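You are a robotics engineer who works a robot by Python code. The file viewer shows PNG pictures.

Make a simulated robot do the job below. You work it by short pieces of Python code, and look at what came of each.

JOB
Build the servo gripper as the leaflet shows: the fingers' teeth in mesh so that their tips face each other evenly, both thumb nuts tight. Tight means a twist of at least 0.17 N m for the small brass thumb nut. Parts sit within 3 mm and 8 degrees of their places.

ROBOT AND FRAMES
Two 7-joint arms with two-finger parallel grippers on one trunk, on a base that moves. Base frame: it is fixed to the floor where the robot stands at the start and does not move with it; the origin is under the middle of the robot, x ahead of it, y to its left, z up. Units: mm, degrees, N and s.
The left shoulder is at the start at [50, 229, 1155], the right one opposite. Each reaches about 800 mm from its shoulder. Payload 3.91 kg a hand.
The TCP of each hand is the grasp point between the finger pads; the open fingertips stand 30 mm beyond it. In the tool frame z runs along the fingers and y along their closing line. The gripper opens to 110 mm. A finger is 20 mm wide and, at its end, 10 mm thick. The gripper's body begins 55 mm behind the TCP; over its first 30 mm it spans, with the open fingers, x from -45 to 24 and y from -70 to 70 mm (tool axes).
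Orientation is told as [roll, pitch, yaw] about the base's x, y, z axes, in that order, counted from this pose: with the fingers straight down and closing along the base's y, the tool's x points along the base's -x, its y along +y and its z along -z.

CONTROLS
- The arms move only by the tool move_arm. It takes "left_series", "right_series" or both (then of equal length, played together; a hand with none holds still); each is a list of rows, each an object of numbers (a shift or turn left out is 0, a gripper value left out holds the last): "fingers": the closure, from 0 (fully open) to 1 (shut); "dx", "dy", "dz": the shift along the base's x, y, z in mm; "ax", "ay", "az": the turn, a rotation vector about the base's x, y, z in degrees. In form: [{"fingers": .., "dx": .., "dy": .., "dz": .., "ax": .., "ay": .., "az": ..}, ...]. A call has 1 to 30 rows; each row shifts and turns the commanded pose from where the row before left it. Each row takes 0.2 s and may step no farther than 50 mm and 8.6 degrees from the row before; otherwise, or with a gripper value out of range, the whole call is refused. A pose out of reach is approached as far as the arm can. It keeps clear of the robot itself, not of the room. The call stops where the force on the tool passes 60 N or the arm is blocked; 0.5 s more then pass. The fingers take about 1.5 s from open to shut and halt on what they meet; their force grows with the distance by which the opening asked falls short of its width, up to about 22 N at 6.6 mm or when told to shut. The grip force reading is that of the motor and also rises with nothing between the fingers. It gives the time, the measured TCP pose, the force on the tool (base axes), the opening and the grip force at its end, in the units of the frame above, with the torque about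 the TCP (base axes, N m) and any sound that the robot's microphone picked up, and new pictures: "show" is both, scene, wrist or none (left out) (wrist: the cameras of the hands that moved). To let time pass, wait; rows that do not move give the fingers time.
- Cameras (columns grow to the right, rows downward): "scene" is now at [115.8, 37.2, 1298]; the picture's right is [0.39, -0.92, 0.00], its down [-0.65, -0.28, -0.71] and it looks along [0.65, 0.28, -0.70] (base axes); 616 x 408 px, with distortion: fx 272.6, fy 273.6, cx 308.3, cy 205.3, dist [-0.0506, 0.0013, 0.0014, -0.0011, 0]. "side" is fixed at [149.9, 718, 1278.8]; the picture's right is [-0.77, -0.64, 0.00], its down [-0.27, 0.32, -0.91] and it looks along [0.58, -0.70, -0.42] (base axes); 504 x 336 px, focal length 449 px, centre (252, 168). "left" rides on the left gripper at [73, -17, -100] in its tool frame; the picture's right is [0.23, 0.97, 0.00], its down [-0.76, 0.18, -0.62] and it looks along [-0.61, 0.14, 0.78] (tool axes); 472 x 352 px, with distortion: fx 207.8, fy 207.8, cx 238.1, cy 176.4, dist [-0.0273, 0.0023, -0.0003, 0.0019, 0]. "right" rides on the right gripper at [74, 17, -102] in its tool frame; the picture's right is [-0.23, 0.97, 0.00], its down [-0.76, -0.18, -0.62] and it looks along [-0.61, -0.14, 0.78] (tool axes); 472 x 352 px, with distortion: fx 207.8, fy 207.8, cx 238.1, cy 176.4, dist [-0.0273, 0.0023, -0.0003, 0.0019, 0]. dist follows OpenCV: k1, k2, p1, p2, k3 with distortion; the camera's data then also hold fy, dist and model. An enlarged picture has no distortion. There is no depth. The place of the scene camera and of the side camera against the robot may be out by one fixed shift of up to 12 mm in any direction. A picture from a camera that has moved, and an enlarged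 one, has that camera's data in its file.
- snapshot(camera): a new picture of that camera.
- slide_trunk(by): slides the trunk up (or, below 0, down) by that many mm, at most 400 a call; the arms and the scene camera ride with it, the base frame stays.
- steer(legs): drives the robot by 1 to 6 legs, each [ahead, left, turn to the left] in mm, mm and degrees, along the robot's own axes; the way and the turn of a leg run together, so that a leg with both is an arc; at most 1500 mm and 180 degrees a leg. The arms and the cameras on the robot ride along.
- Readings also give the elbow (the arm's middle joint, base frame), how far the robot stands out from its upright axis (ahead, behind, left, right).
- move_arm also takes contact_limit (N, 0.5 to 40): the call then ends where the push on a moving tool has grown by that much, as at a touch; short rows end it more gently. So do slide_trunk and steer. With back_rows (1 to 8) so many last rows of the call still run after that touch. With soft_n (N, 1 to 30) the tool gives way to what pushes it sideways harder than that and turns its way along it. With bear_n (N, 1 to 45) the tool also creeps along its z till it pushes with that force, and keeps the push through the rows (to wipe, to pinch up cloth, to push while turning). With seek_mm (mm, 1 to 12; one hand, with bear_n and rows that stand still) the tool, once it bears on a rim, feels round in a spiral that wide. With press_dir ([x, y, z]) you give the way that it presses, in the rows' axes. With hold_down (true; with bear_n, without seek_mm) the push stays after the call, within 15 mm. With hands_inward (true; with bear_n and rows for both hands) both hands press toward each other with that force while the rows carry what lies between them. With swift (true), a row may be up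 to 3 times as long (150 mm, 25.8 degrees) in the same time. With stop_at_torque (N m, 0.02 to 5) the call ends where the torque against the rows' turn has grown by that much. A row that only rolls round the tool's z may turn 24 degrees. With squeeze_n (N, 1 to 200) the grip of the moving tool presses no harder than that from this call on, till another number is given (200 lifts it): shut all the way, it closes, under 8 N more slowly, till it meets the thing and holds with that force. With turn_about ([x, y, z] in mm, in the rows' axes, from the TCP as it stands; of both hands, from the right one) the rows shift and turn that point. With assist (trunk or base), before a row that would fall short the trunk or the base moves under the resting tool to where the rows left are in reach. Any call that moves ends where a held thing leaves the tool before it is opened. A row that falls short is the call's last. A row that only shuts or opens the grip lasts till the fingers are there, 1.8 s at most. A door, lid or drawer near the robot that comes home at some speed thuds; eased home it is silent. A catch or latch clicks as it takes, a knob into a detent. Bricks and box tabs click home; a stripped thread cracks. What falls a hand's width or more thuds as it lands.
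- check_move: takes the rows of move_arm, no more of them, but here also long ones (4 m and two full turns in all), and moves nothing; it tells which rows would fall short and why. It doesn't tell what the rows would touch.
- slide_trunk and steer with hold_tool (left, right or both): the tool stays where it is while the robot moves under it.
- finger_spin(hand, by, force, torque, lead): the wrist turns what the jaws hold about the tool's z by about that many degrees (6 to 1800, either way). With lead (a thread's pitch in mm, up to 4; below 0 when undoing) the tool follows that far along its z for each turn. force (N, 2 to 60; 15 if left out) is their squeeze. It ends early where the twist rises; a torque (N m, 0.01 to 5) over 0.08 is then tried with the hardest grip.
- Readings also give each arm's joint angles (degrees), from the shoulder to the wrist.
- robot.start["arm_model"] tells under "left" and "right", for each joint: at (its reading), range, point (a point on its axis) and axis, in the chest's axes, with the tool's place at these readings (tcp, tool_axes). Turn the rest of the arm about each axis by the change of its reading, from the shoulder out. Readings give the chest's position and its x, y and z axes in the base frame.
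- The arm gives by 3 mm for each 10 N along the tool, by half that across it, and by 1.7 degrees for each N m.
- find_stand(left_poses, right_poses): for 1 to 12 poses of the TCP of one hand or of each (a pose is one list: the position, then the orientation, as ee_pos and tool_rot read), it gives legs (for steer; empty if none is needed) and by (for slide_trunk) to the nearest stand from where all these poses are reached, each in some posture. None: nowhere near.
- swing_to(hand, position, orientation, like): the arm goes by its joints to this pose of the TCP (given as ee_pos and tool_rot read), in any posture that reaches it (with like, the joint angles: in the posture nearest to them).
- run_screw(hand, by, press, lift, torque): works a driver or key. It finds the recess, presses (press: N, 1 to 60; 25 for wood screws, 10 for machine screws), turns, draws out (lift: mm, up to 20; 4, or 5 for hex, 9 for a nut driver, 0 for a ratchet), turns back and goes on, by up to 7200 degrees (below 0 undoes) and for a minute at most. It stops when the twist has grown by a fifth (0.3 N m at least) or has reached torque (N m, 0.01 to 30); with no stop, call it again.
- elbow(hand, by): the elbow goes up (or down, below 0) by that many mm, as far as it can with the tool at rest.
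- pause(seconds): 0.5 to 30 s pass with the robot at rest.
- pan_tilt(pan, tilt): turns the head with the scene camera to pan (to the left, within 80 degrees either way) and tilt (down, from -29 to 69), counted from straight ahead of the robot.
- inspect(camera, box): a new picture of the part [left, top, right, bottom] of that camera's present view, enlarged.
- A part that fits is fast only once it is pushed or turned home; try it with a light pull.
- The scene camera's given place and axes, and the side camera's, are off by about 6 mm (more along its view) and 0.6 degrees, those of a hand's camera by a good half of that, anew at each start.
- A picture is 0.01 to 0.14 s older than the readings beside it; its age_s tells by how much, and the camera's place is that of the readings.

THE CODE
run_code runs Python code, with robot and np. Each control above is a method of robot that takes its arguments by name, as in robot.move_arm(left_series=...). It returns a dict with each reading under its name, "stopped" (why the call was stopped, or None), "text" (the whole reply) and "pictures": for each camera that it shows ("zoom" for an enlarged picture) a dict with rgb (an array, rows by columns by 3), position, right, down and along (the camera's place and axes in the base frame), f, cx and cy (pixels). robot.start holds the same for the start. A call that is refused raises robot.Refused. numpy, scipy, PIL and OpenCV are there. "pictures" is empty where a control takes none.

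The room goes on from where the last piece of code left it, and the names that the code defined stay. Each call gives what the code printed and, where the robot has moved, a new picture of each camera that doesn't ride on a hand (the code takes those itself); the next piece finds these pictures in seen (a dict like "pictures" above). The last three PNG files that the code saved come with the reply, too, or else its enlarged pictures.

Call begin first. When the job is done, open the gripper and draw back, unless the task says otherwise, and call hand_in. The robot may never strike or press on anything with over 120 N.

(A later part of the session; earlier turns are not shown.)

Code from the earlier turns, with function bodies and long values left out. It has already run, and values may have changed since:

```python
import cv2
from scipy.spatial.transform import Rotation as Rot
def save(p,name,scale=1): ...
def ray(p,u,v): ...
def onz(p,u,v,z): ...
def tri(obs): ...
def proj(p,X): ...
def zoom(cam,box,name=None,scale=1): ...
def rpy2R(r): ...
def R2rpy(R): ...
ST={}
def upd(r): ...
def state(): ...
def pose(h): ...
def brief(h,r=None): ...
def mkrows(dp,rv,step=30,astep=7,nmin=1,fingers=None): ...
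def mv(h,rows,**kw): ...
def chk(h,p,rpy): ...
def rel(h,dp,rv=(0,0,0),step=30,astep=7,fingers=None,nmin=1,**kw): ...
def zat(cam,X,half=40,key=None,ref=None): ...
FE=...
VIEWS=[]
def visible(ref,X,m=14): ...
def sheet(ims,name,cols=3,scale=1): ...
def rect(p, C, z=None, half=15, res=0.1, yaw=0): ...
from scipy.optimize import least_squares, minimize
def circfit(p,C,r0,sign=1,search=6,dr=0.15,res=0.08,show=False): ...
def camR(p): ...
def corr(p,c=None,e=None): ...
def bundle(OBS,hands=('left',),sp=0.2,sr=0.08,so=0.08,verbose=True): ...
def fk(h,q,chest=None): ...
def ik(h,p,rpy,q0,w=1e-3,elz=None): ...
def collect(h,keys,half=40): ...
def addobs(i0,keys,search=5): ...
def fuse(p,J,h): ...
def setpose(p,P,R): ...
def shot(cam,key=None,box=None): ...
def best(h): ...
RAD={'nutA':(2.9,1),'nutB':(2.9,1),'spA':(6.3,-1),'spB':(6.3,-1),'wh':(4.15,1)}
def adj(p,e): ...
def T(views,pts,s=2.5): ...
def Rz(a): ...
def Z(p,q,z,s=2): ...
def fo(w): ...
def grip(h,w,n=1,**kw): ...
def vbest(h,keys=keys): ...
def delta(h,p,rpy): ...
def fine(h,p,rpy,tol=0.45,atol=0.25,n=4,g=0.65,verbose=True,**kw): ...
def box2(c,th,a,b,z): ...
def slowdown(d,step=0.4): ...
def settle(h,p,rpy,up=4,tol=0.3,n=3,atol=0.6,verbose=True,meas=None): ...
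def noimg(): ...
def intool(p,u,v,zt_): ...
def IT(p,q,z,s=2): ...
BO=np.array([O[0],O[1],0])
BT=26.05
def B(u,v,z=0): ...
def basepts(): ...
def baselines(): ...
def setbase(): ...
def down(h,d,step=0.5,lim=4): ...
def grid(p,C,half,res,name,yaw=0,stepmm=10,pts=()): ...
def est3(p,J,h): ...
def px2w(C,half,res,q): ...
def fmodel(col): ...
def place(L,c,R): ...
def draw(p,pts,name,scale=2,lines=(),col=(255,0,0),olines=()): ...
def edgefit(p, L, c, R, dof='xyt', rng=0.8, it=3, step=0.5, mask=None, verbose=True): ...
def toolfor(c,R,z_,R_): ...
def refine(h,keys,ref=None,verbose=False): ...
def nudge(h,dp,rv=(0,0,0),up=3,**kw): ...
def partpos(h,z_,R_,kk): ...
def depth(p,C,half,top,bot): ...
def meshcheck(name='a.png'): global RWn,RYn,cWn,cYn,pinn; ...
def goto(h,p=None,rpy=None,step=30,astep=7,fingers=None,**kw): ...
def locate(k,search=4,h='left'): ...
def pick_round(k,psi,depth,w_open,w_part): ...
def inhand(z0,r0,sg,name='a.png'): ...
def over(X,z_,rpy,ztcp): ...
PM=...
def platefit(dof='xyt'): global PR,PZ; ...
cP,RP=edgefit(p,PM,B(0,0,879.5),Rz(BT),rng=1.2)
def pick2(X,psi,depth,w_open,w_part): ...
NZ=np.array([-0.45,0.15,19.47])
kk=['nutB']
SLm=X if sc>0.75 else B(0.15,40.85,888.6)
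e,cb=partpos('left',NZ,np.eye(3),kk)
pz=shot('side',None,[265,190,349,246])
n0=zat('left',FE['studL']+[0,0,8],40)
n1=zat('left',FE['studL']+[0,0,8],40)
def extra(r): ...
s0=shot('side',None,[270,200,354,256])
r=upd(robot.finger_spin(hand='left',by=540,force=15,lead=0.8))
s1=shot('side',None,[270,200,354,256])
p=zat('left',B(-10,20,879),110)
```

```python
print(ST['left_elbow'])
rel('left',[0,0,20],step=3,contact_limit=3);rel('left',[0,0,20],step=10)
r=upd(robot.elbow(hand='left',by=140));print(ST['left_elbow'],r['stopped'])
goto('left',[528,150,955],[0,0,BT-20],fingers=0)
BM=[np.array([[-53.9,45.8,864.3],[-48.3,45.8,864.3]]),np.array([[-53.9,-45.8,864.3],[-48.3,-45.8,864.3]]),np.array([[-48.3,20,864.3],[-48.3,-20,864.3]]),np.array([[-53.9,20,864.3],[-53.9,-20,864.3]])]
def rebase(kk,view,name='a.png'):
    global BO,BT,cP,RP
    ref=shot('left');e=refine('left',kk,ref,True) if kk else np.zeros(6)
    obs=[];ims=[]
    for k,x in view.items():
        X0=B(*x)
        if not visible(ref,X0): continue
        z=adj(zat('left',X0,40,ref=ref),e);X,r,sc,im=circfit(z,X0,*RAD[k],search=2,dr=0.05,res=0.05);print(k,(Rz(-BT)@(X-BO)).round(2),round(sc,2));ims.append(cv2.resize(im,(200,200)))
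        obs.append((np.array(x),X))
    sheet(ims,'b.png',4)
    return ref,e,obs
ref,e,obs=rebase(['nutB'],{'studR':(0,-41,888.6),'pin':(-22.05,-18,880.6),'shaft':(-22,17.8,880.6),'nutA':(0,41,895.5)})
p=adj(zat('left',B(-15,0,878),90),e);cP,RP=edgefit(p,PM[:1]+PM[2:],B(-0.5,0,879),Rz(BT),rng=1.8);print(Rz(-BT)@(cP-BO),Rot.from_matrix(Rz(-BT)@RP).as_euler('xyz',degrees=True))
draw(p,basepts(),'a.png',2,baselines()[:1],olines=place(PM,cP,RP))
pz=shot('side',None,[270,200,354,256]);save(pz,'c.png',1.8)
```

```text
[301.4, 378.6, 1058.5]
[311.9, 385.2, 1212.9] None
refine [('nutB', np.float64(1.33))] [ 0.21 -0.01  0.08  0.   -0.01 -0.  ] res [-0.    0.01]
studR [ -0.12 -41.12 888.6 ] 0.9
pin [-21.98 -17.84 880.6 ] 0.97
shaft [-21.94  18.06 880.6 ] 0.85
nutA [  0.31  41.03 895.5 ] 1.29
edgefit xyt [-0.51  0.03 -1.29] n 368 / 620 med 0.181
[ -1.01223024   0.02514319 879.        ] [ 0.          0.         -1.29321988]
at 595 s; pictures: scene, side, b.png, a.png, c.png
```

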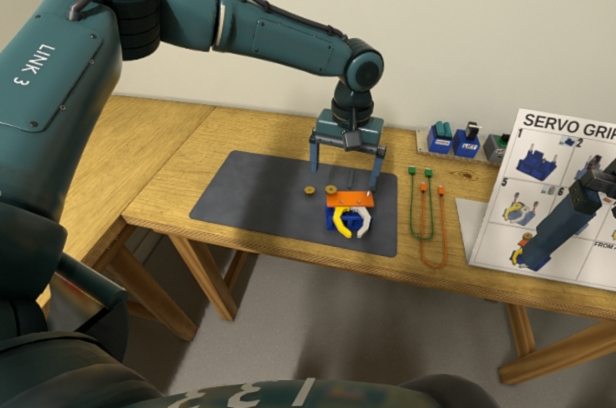

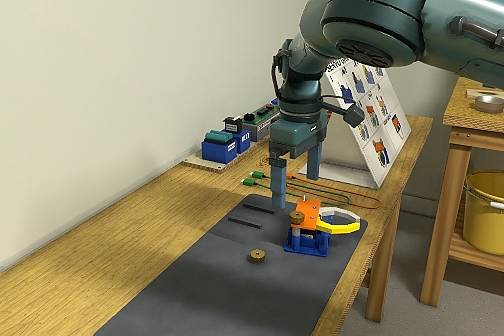

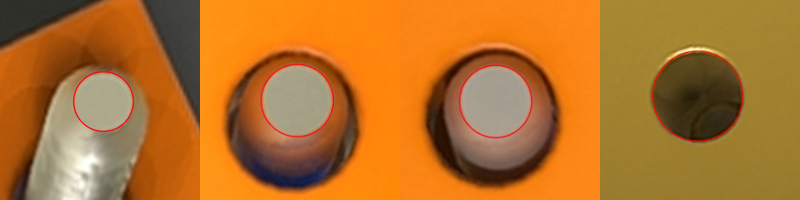

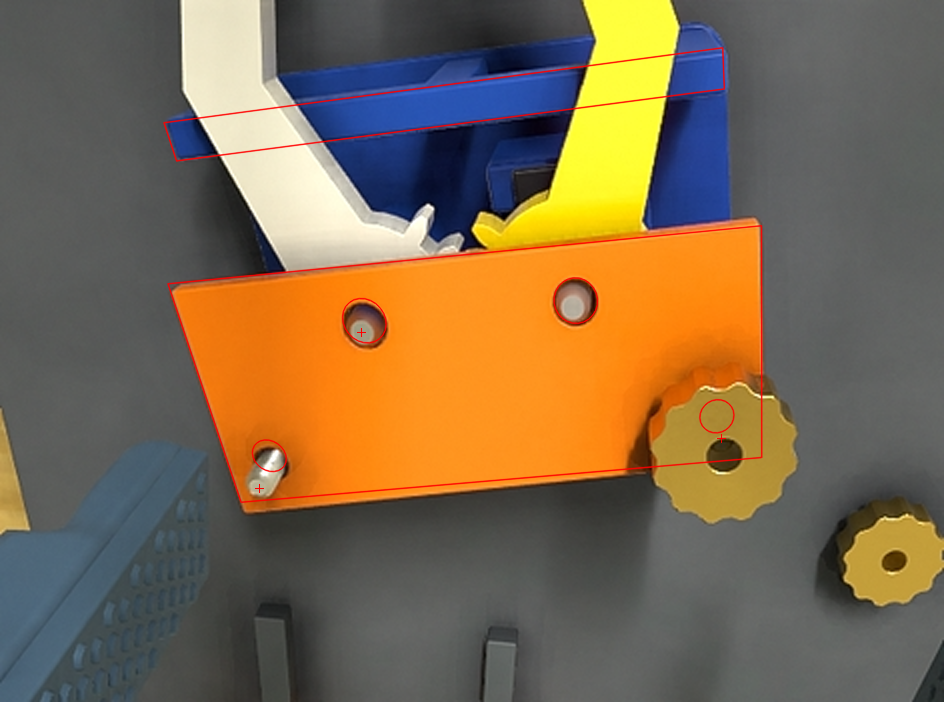

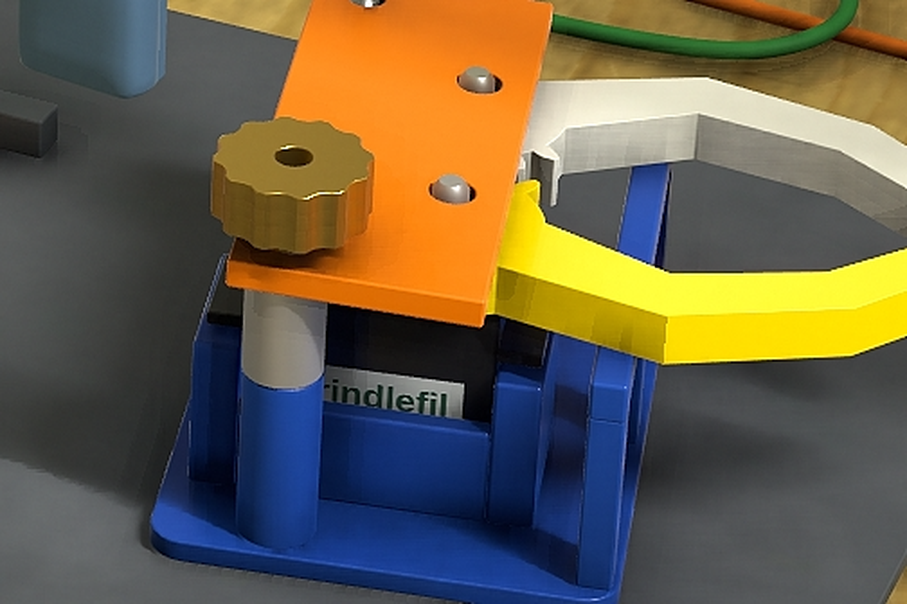

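```python
for (x,X),k in zip(obs,['studR','pin','shaft','nutA']): FE[k]=X
X=FE['nutB']
goto('left',[X[0],X[1],950],[0,0,-108],fingers=fo(36));goto('left',[X[0],X[1],X[2]+55],[0,0,-108],step=10)
X2,sc,im=locate('nutB')
p=zat('left',X,50);draw(p,[X],'b.png',1.3)
assert np.linalg.norm(X2-X)<1.2
z0=pick2(X,-108,10,36,23.5)
NZ=inhand(z0,2.9,0)
```

```text
locate nutB [545.9  232.54 837.02] [-0.13 -0.32  0.  ] 0.53
  err [-0.87 -0.74 -3.14] [-0.24  0.38 -0.25]
  err [ 0.17 -0.    1.21] [-0.23  0.4  -0.26]
  err [ 0.39  0.3  -0.38] [-0.22  0.34 -0.2 ]
  err [-0.72  0.93 -0.06] [-0.18  0.36 -0.26]
left pos [547.0, 232.7, 857.1] rot [0.3, 0.3, -107.7] F [1.0, 0.4, 0.5] T [-0.01, -0.01, 0.0] w 36.2 gf 0.1 J [93.6, 33.9, -117.9, 75.2, 99.8, -65.7, -69.2] stop None
left pos [547.0, 232.6, 857.1] rot [0.3, 0.3, -107.7] F [0.3, -0.1, 0.5] T [0.0, 0.03, -0.03] w 23.1 gf 20.7 J [93.6, 33.9, -117.9, 75.2, 99.7, -65.7, -69.2] stop None
in tool [ 0.48 -1.14 20.05]
left pos [545.8, 232.7, 896.3] rot [0.2, 0.3, -107.7] F [0.6, 0.6, -0.1] T [0.01, -0.03, 0.0] w 23.1 gf 20.7 J [97.3, 35.5, -116.0, 77.7, 100.6, -70.1, -68.8] stop None
in hand [ 0.42  0.17 20.06] r 3.03 0.67
at 622 s; pictures: scene, side, b.png, a.png
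```

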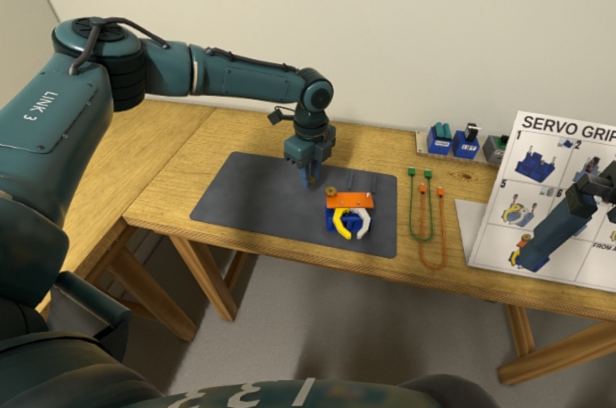

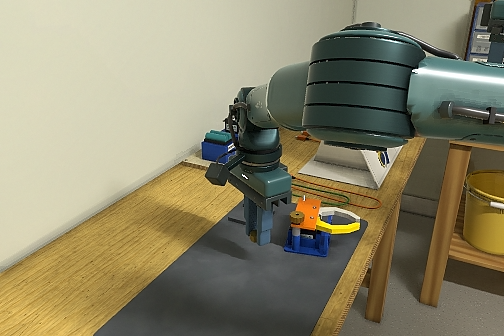

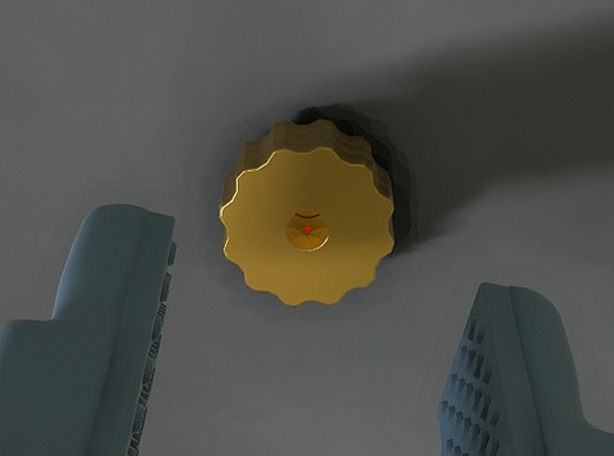

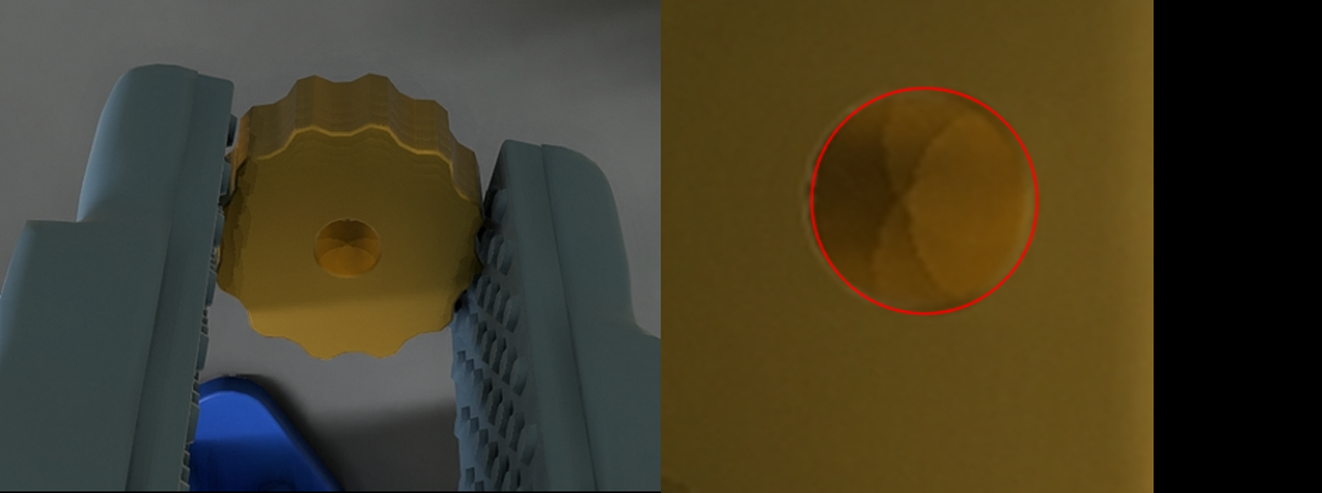

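```python
NZ=np.array([0.45,0.17,20.06])
rp_=[0,0,-108];tp_=over(FE['studR'],NZ,rp_,926)
rel('left',[0,0,62],step=15);goto('left',[tp_[0],tp_[1],958],rp_)
kk=['nutA','pin','shaft']
ref=shot('left');e=refine('left',kk,ref,True)
z=adj(zat('left',FE['studR'],40),e);X,r,sc,im=circfit(z,FE['studR'],*RAD['studR'],search=1.2,dr=0.05,res=0.04);print('studR',(Rz(-BT)@(X-BO)).round(2),round(sc,2))
sheet([z['rgb'],cv2.resize(im,(352,352))],'b.png',2)
rel('left',[0,0,-27],step=2,contact_limit=3)
settle('left',tp_,rp_,meas=lambda:vbest('left',kk),n=3,tol=0.35)
e,cb=partpos('left',NZ,np.eye(3),kk)
p=adj(zat('left',B(0,-15,885),110),e);draw(p,[FE['studR'],FE['pin'],FE['shaft'],FE['nutA'],p['tp']+p['tR']@NZ],'a.png',2)
```

```text
refine [('nutA', np.float64(1.39)), ('pin', np.float64(1.16)), ('shaft', np.float64(1.31))] [ 0.07  0.02 -0.22  0.02 -0.02  0.04] res [-0.16  0.11  0.1   0.    0.02 -0.13]
studR [ -0.26 -40.95 888.6 ] 0.63
  err [-0.62 -1.21 -4.89] [0.17 0.02 0.31]
  err [-0.38  0.06 -0.17] [0.21 0.02 0.31]
  err [ 0.3   0.55 -0.26] [0.17 0.   0.29]
  err [0.47 0.24 0.2 ] [0.16 0.02 0.28]
refine [('nutA', np.float64(1.39)), ('pin', np.float64(1.06)), ('shaft', np.float64(1.31))] [-0.04 -0.18 -0.57  0.02 -0.02  0.04] res [-0.17  0.13  0.07 -0.03  0.04 -0.08]
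part in base frame [ -0.66 -41.18 905.76] rpy [179.93   0.15  45.67]
at 640 s; pictures: scene, side, b.png, a.png
```

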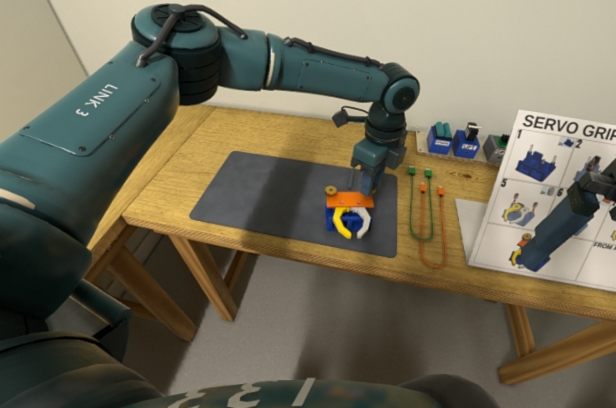

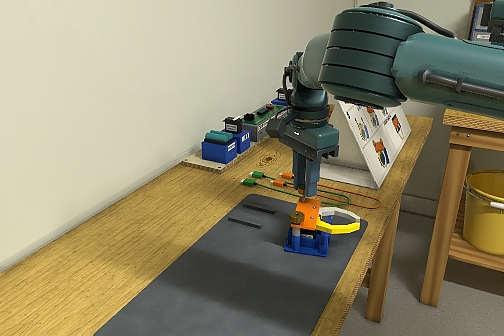

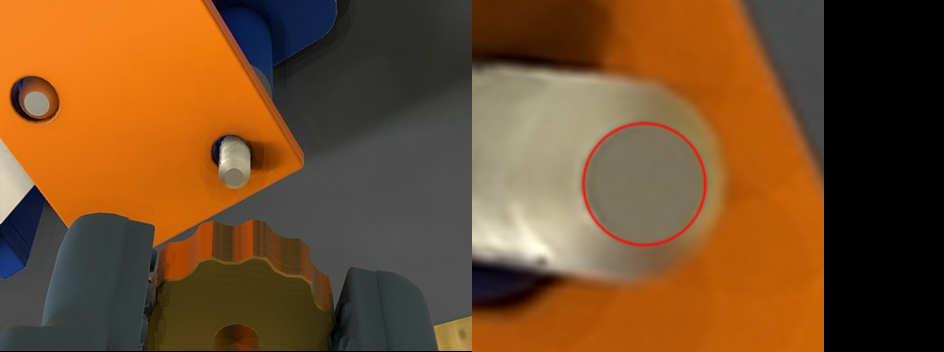

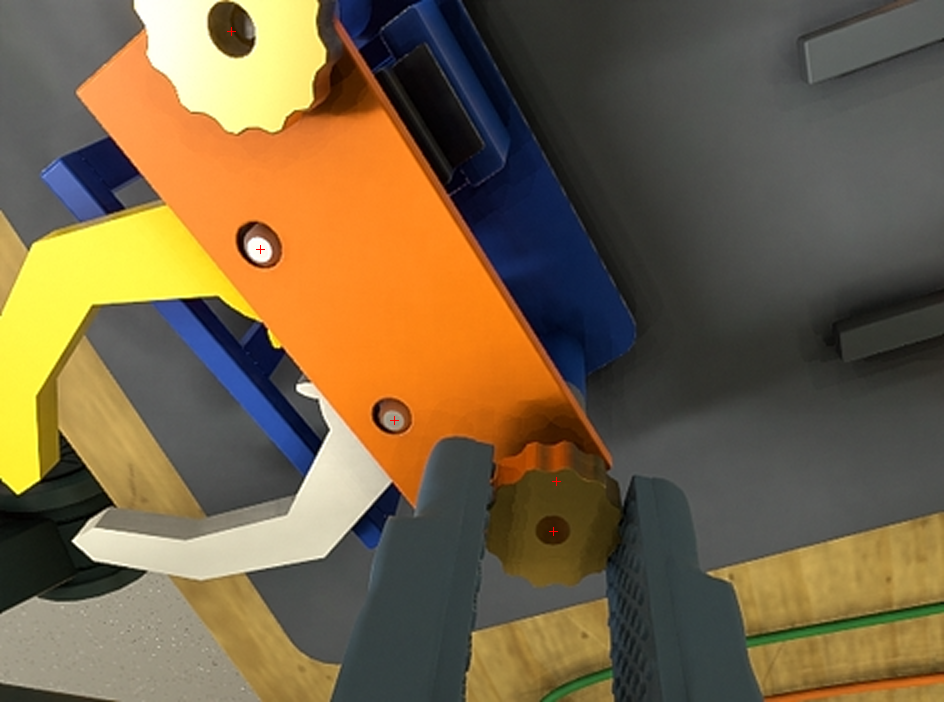

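```python
mv('left',mkrows(Rz(BT)@[0.2,0.1,-0.5],np.zeros(3),0.2))
r=down('left',13,0.3,2.5);state();print(ST['left_mean force'],ST['left_ft_torque'])
e,cb=partpos('left',NZ,np.eye(3),kk)
s0=shot('side',None,[270,180,354,236])
if cb[2]<898:
    mv('left',[dict(dz=-0.3)]*2+[{}]*3);print(ST['left_mean force'])
    r=upd(robot.finger_spin(hand='left',by=40,force=15,lead=0.8));extra(r);brief('left')
    r=upd(robot.finger_spin(hand='left',by=540,force=15,lead=0.8));extra(r);brief('left');print(ST['left_elbow'])
state()
s1=shot('side',None,[270,180,354,236])
sheet([s0['rgb'],s1['rgb']],'b.png',2,1.4)
p=zat('left',B(-10,-10,879),110);draw(p,[FE['studR'],FE['pin'],FE['shaft'],FE['nutA']],'a.png',2)
```

```text
z [548.4, 94.1, 916.8] F [-0.5, -0.8, 0.0] None []
  z [548.3, 94.2, 916.8] F [0.5, 0.6, 1.1] stopped in row 5 (left hand): the force on the tool changed by as much as was asked; the commanded pose now lies on the row's line, as far along as the tool got []
[0.83, -1.04, 0.68] [-0.01, -0.02, -0.01]
refine [('nutA', np.float64(1.39)), ('pin', np.float64(1.0)), ('shaft', np.float64(1.33))] [ 0.18  0.19 -0.3   0.02 -0.02  0.06] res [-0.36  0.1   0.25 -0.03  0.01 -0.06]
part in base frame [ -0.5  -40.81 896.68] rpy [179.77   0.21  45.67]
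[0.62, -0.5, 2.67]
stopped: None | fingers rolled: 40.0; strokes: 1 | 
left pos [550.3, 94.2, 916.1] rot [0.2, -0.4, -148.2] F [0.1, -0.4, 0.2] T [0.02, -0.02, -0.01] w 37.5 gf 0.0 J [87.4, 19.9, -95.5, 71.1, 90.0, -83.1, -96.9] stop None
stopped: None | fingers rolled: 540.0; strokes: 4 | 
left pos [547.3, 94.2, 915.1] rot [-0.3, -0.6, -148.9] F [0.1, 0.5, -0.4] T [-0.03, -0.01, 0.02] w 37.5 gf 0.1 J [70.6, 17.2, -66.9, 70.9, 67.3, -99.6, -100.8] stop None
[335.9, 303.6, 1065.8]
at 690 s; pictures: scene, side, b.png, a.png
```

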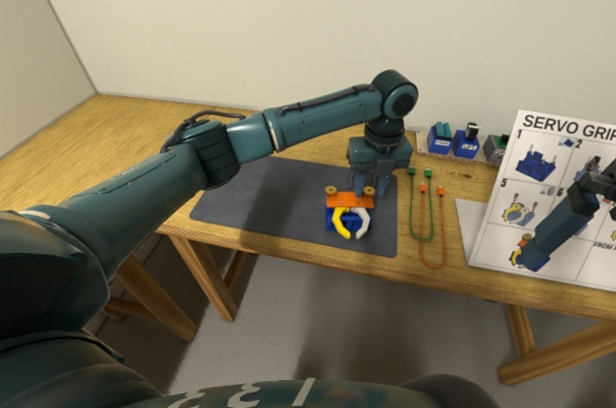

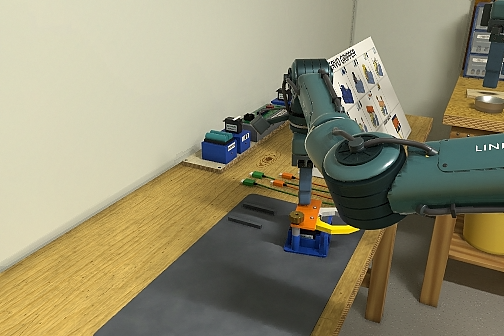

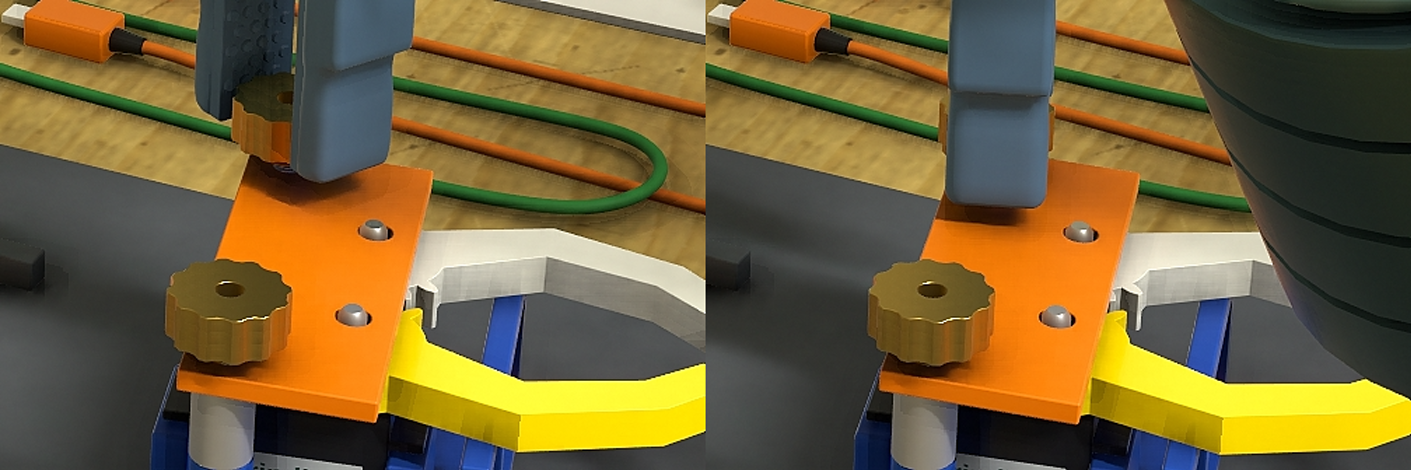

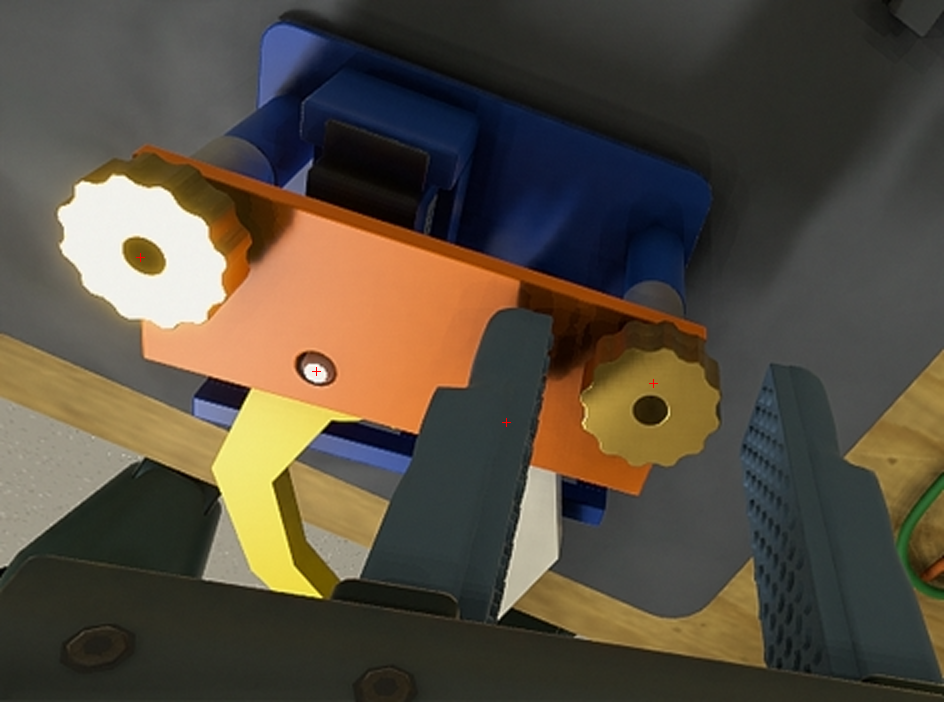

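```python
rel('left',[0,0,20],step=3,contact_limit=3);rel('left',[0,0,25],step=10)
r=upd(robot.elbow(hand='left',by=150));print(ST['left_elbow'],r['stopped'])
goto('left',[520,130,965],[0,0,-150],fingers=0)
def rebase2(zA,zB,name='a.png'):
    global BO,BT
    ref=shot('left');obs=[]
    for k,x,rad in [('pin',(-22.0,-17.9,880.6),RAD['pin']),('shaft',(-21.95,18.0,880.6),RAD['shaft']),('nutA',(0,41,zA),(2.95,1)),('nutB',(0,-41,zB),(2.95,1))]:
        X0=B(*x)
        if not visible(ref,X0): continue
        z=zat('left',X0,40,ref=ref);X,r,sc,im=circfit(z,X0,*rad,search=2.5,dr=0.05,res=0.05);print(k,(Rz(-BT)@(X-BO)).round(2),round(sc,2))
        if sc>0.7: obs.append((np.array(x),X));FE[k]=X
    s=least_squares(lambda q:np.concatenate([(Rz(q[2])@x+[q[0],q[1],0]-X)[:2] for x,X in obs]),[BO[0],BO[1],BT],loss='soft_l1',f_scale=0.3)
    BO=np.array([s.x[0],s.x[1],0]);BT=s.x[2];print('base',BO.round(2),round(BT,2),s.fun.round(2))
    p=zat('left',B(-25,0,878),110);draw(p,[B(0,41,zA),B(0,-41,zB),B(-22,18,880.6),B(-22,-18,880.6)],name,2,baselines()[:1])
rebase2(895.4,895.4)
dR=np.array([np.cos(np.radians(35)),0,-np.sin(np.radians(35))])
def rpose(back): 
    q=np.array([-42,0,842.])-dR*(30+back);return B(*q)
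rr_=[0,-55,BT];print(rpose(0),rpose(90))
print(chk('right',rpose(110)+[0,0,30],rr_))
q,e_,el=ik('right',rpose(0),rr_,np.array(ST['right_joint angles']),elz=1100);print(q.round(0),e_,el)
q,e_,el=ik('right',rpose(110),rr_,np.array(ST['right_joint angles']),elz=1100);print(q.round(0),e_,el)
print([ (Rz(-BT)@(onz(VIEWS[7]['ref'] and corr(VIEWS[7]['ref']),u,v,821)-BO)).round(0) for u,v in [(10,53),(100,54),(240,56)]])
```

```text
[342.1, 299.4, 1227.0] None
pin [-22.9 -17.7 880.6] 1.17
shaft [-22.18  18.19 880.6 ] 1.28
nutA [  0.75  40.73 895.4 ] 1.4
nutB [ -1.26 -41.05 895.4 ] 1.16
base [531.05 131.37   0.  ] 24.75 [ 0.04  0.1   0.17  0.16 -0.23 -0.08 -0.01 -0.19]
[470.59485647 103.49168061 859.20729309] [403.64548088  72.62158686 910.82917236]
every row is in reach
[  85.    1. -121.   98. -164.   63.  -71.] 0.1944177237062703 [ 358.18638789 -219.53976581 1119.97731545]
[  83.   10. -112.  122. -164.   82.  -77.] 0.15426064055612565 [ 355.51110781 -266.75674829 1116.27768855]
[array([-147.,  -51.,  821.]), array([-124.,   40.,  821.]), array([-92., 178., 821.])]
at 696 s; pictures: scene, side, a.png
```

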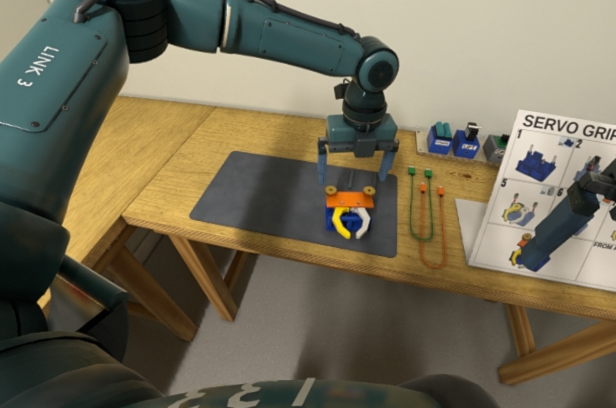

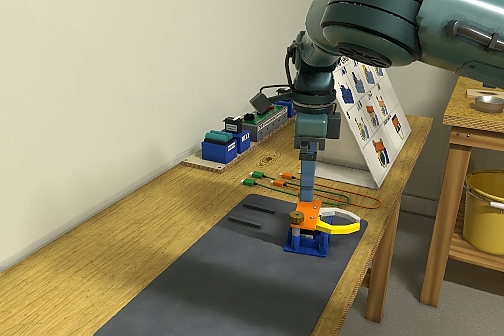

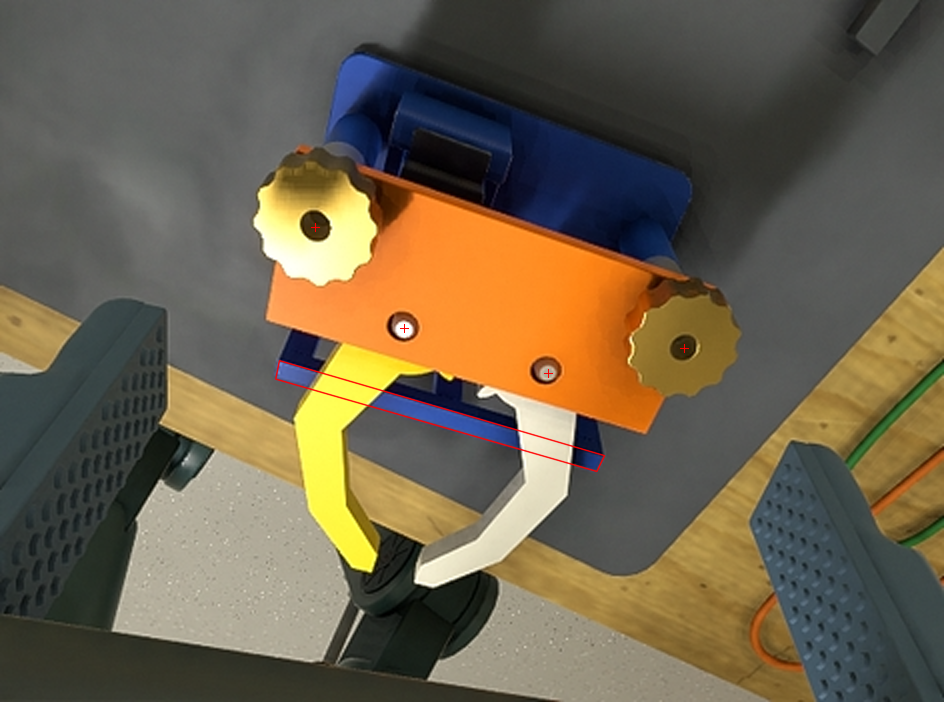

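```python
dp,rv=delta('right',rpose(110)+[0,0,30],rr_)
rows=mkrows(dp,rv,60,15)+mkrows(np.array([0,0,-30.]),np.zeros(3),60)+mkrows(rpose(0)-rpose(110),np.zeros(3),30)
print(len(rows),robot.check_move(right_series=rows)['text'])
for q0 in ([85,1,-121,98,-150,63,-71],[85,1,-121,98,16,-63,109]):
  for elz in (950,1000,1050,1100,1150):
    q,e_,el=ik('right',rpose(0),rr_,np.array(q0,float),elz=elz);print(q.round(0),round(e_,1),el.round(0))
print(ST['right_elbow'],ST['right_joint angles'])
```

```text
10 every row is in reach
[  84.    2. -119.   98. -164.   63.  -73.] 1.6 [ 358. -222. 1115.]
[  84.    2. -120.   98. -164.   63.  -73.] 1.1 [ 358. -221. 1116.]
[  84.    2. -120.   98. -164.   63.  -72.] 0.7 [ 358. -221. 1118.]
[  85.    1. -121.   98. -164.   63.  -71.] 0.2 [ 358. -220. 1120.]
[  91.   -3. -127.   98. -162.   61.  -63.] 0.0 [ 359. -199. 1150.]
[ 47.   9. -81.  98.  -1. -68.  65.] 0.0 [ 278. -257.  950.]
[ 59.   9. -94.  98.   5. -68.  79.] 0.0 [ 315. -260. 1000.]
[  70.    8. -106.   98.   10.  -66.   91.] 0.0 [ 340. -251. 1050.]
[  81.    4. -117.   98.   14.  -64.  104.] 0.0 [ 355. -231. 1100.]
[  91.   -3. -127.   98.   18.  -61.  117.] 0.0 [ 359. -199. 1150.]
[268.1, -436.4, 1234.8] [108.2, 45.7, -77.4, 124.4, -64.5, 103.1, -96.8]
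at 696 s; pictures: scene, side
```

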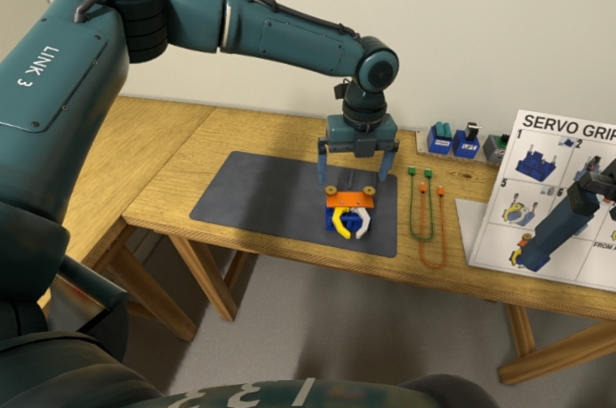

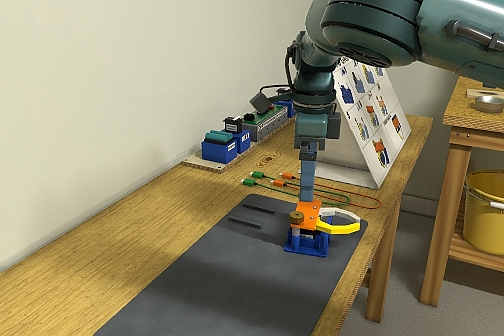

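```python
goto('left',[540,140,990],[0,0,-150])
r=goto('right',rpose(110)+[0,0,30],rr_,step=20,astep=5);brief('right');print(ST['right_elbow'])
r=goto('right',rpose(90),rr_,step=6,contact_limit=5);brief('right');print(ST['right_elbow'],rpose(90))
p=shot('right');save(p,'a.png',2)
p=shot('left');save(p,'b.png',2)
```

```text
right pos [388.6, 66.0, 951.5] rot [-0.3, -55.1, 25.0] F [-0.2, 0.4, -0.3] T [0.0, -0.02, -0.01] w 109.9 gf 0.0 J [88.7, 10.5, -109.4, 124.9, -158.4, 82.6, -76.8] stop None
[354.5, -269.2, 1144.3]
right pos [405.0, 71.5, 911.1] rot [-0.3, -55.1, 25.0] F [0.0, -0.3, -0.8] T [-0.03, 0.01, 0.01] w 109.9 gf 0.0 J [84.6, 9.3, -113.6, 118.5, -163.9, 78.2, -75.7] stop None
[355.3, -261.5, 1123.3] [403.64548088  72.62158686 910.82917236]
at 704 s; pictures: scene, side, a.png, b.png
```

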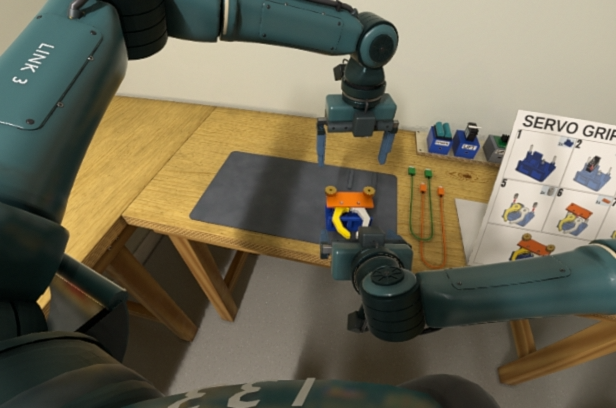

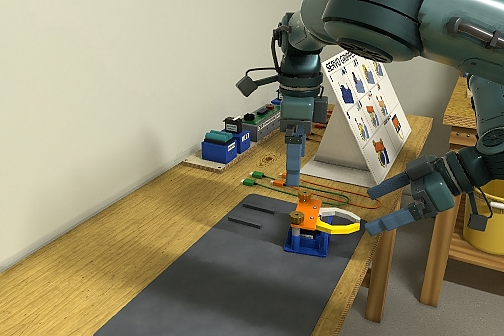

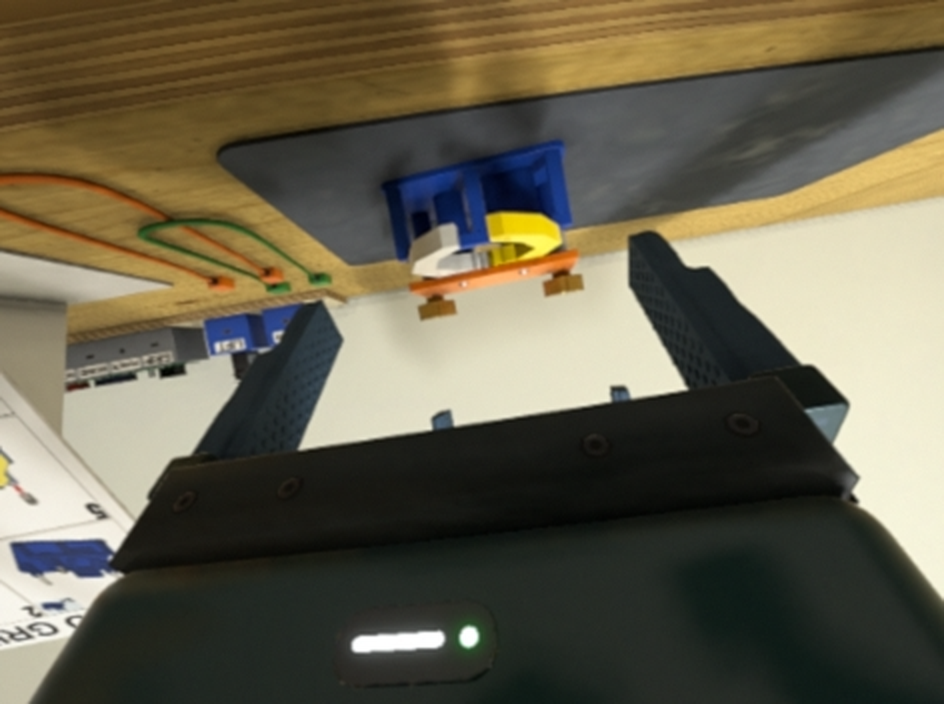

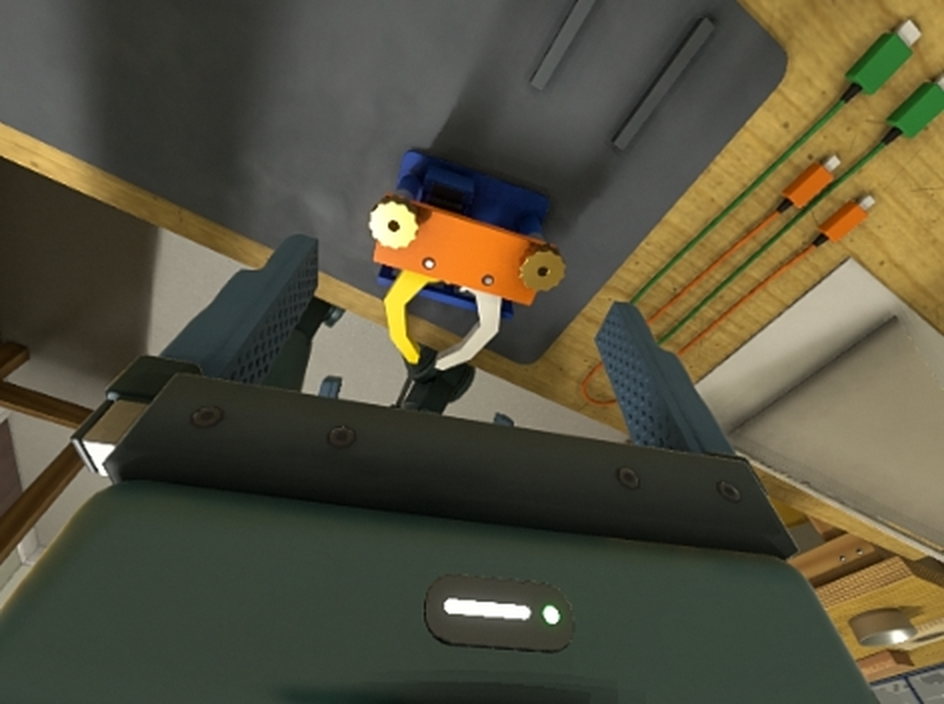

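```python
RG0=shot('right',None,[195,105,305,187]);save(RG0,'a.png',2)
r=upd(robot.elbow(hand='right',by=45));brief('right');print(ST['right_elbow'])
r=goto('right',rpose(35),rr_,step=4,contact_limit=4);brief('right')
r=goto('right',rpose(0),rr_,step=2,contact_limit=3);brief('right');print(Rz(-BT)@(np.array(ST['right_ee_pos'])-BO),ST['right_elbow'])
p=zat('left',B(-50,0,860),70);save(p,'b.png',2)
pz=shot('side',None,[270,170,430,277]);save(pz,'c.png',2)
```

```text
right pos [404.7, 72.5, 912.2] rot [-0.2, -55.2, 25.1] F [0.7, 0.1, 0.3] T [0.02, 0.05, -0.02] w 109.9 gf 0.0 J [92.2, 5.1, -120.7, 118.1, -161.5, 75.3, -66.3] stop None
[359.7, -238.8, 1164.4]
right pos [442.5, 89.8, 877.9] rot [0.5, -54.5, 24.5] F [-0.3, -0.4, -0.2] T [0.01, 0.0, 0.0] w 109.9 gf 0.1 J [88.3, 2.7, -122.2, 106.1, -163.0, 67.1, -67.8] stop None
right pos [472.6, 104.0, 860.0] rot [0.1, -55.0, 24.3] F [-0.3, 0.2, 0.6] T [-0.04, -0.02, 0.0] w 109.9 gf 0.1 J [85.7, 0.1, -122.8, 96.8, -163.6, 62.1, -68.9] stop None
[-64.54081903  -0.37799661 860.        ] [360.1, -212.0, 1130.5]
at 714 s; pictures: scene, side, a.png, b.png, c.png
```

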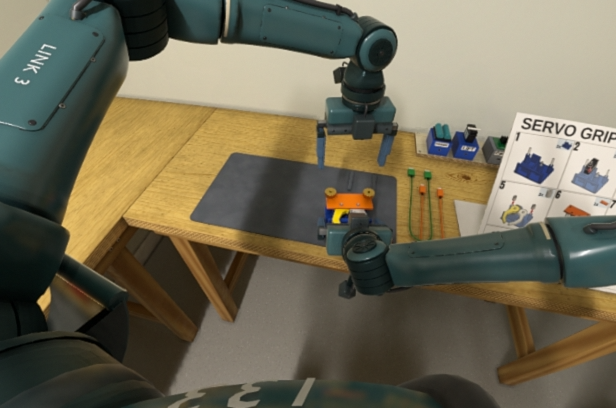

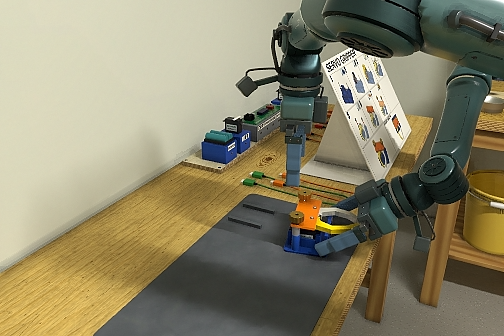

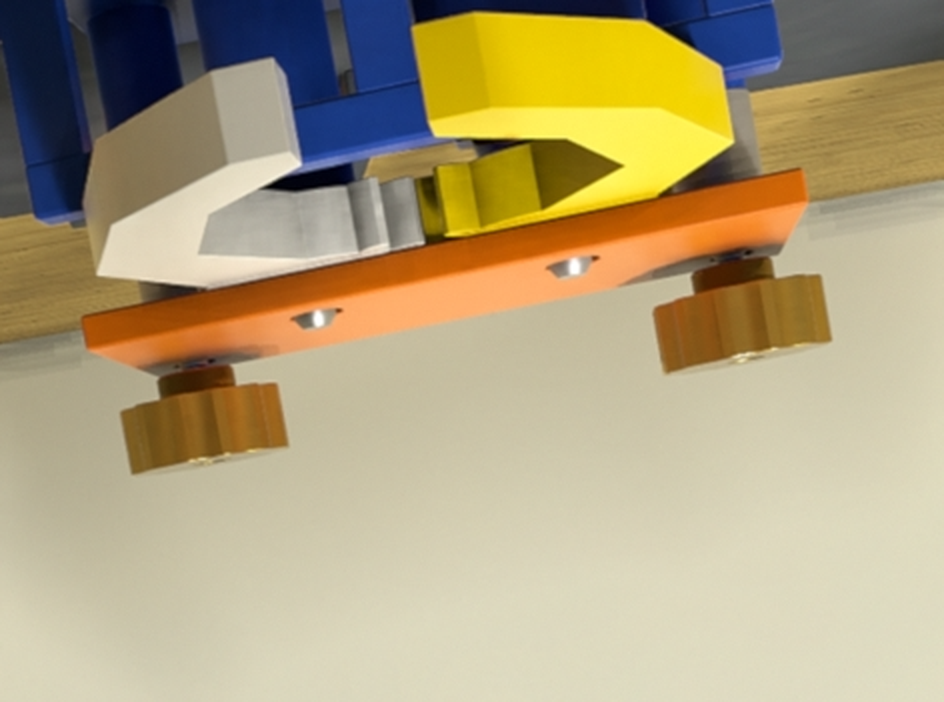

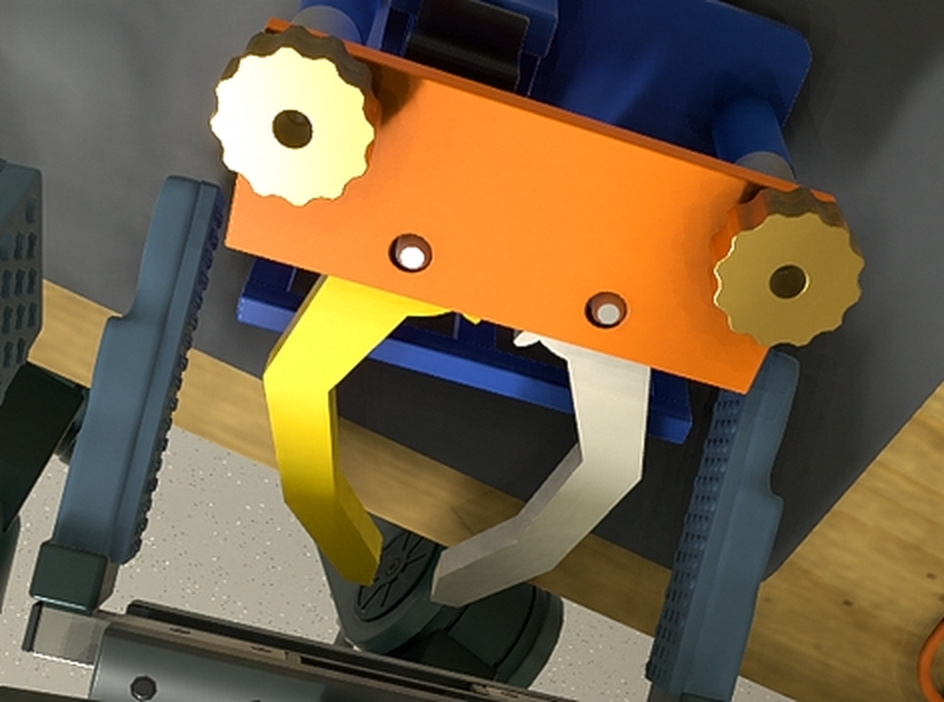

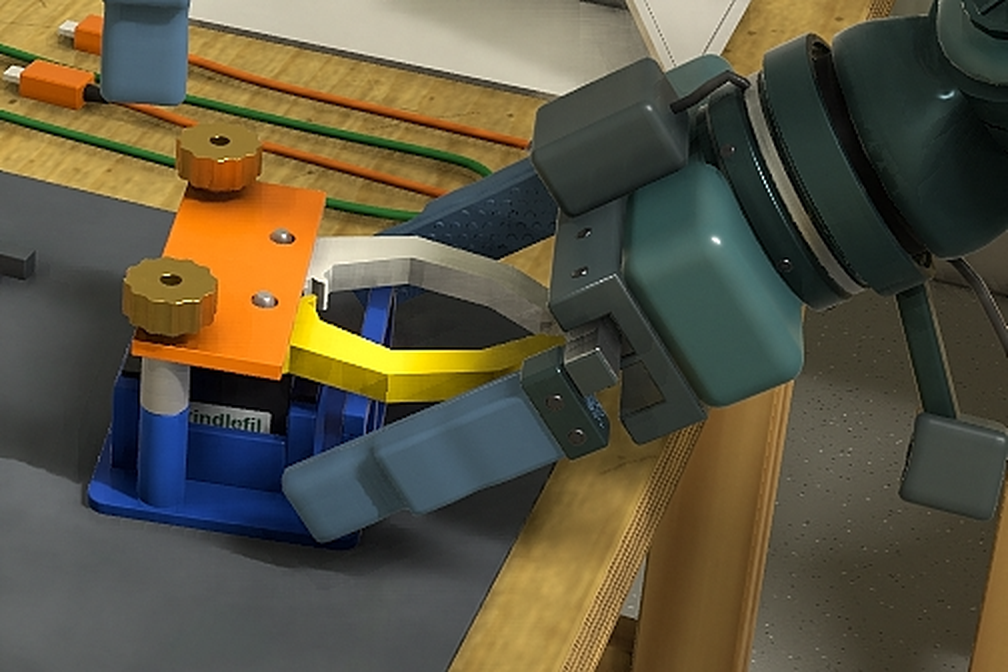

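```python
mv('right',[dict(fingers=fo(w)) for w in (105,101,97,94,92,90,88)]+[dict(fingers=fo(78))]+[{}]*4);brief('right');state();print(ST['right_mean force'])
goto('left',[525,130,975],[0,0,-150])
rebase2(895.4,895.4)
print(ST['right_mean force'],ST['right_ft_torque'],ST['trunk travel left (down, up)'])
p=shot('right');save(p,'b.png',2)
```

```text
right pos [472.5, 104.2, 860.0] rot [0.1, -55.0, 24.4] F [-0.4, -0.2, 0.1] T [-0.02, -0.01, -0.01] w 91.4 gf 21.8 J [85.8, 0.1, -122.8, 96.9, -163.6, 62.1, -68.9] stop None
[0.26, -0.02, -0.04]
pin [-22.3 -18.3 880.6] 1.19
shaft [-22.59  17.42 880.6 ] 1.27
nutA [ -0.22  40.66 895.4 ] 1.38
nutB [ -0.08 -41.07 895.4 ] 1.21
base [530.89 130.97   0.  ] 24.98 [ 0.04  0.04  0.15  0.29 -0.26 -0.07  0.03 -0.23]
[-0.03, -0.27, 0.04] [0.03, 0.01, 0.04] [-375.0, 128.0]
at 718 s; pictures: scene, side, a.png, b.png
```

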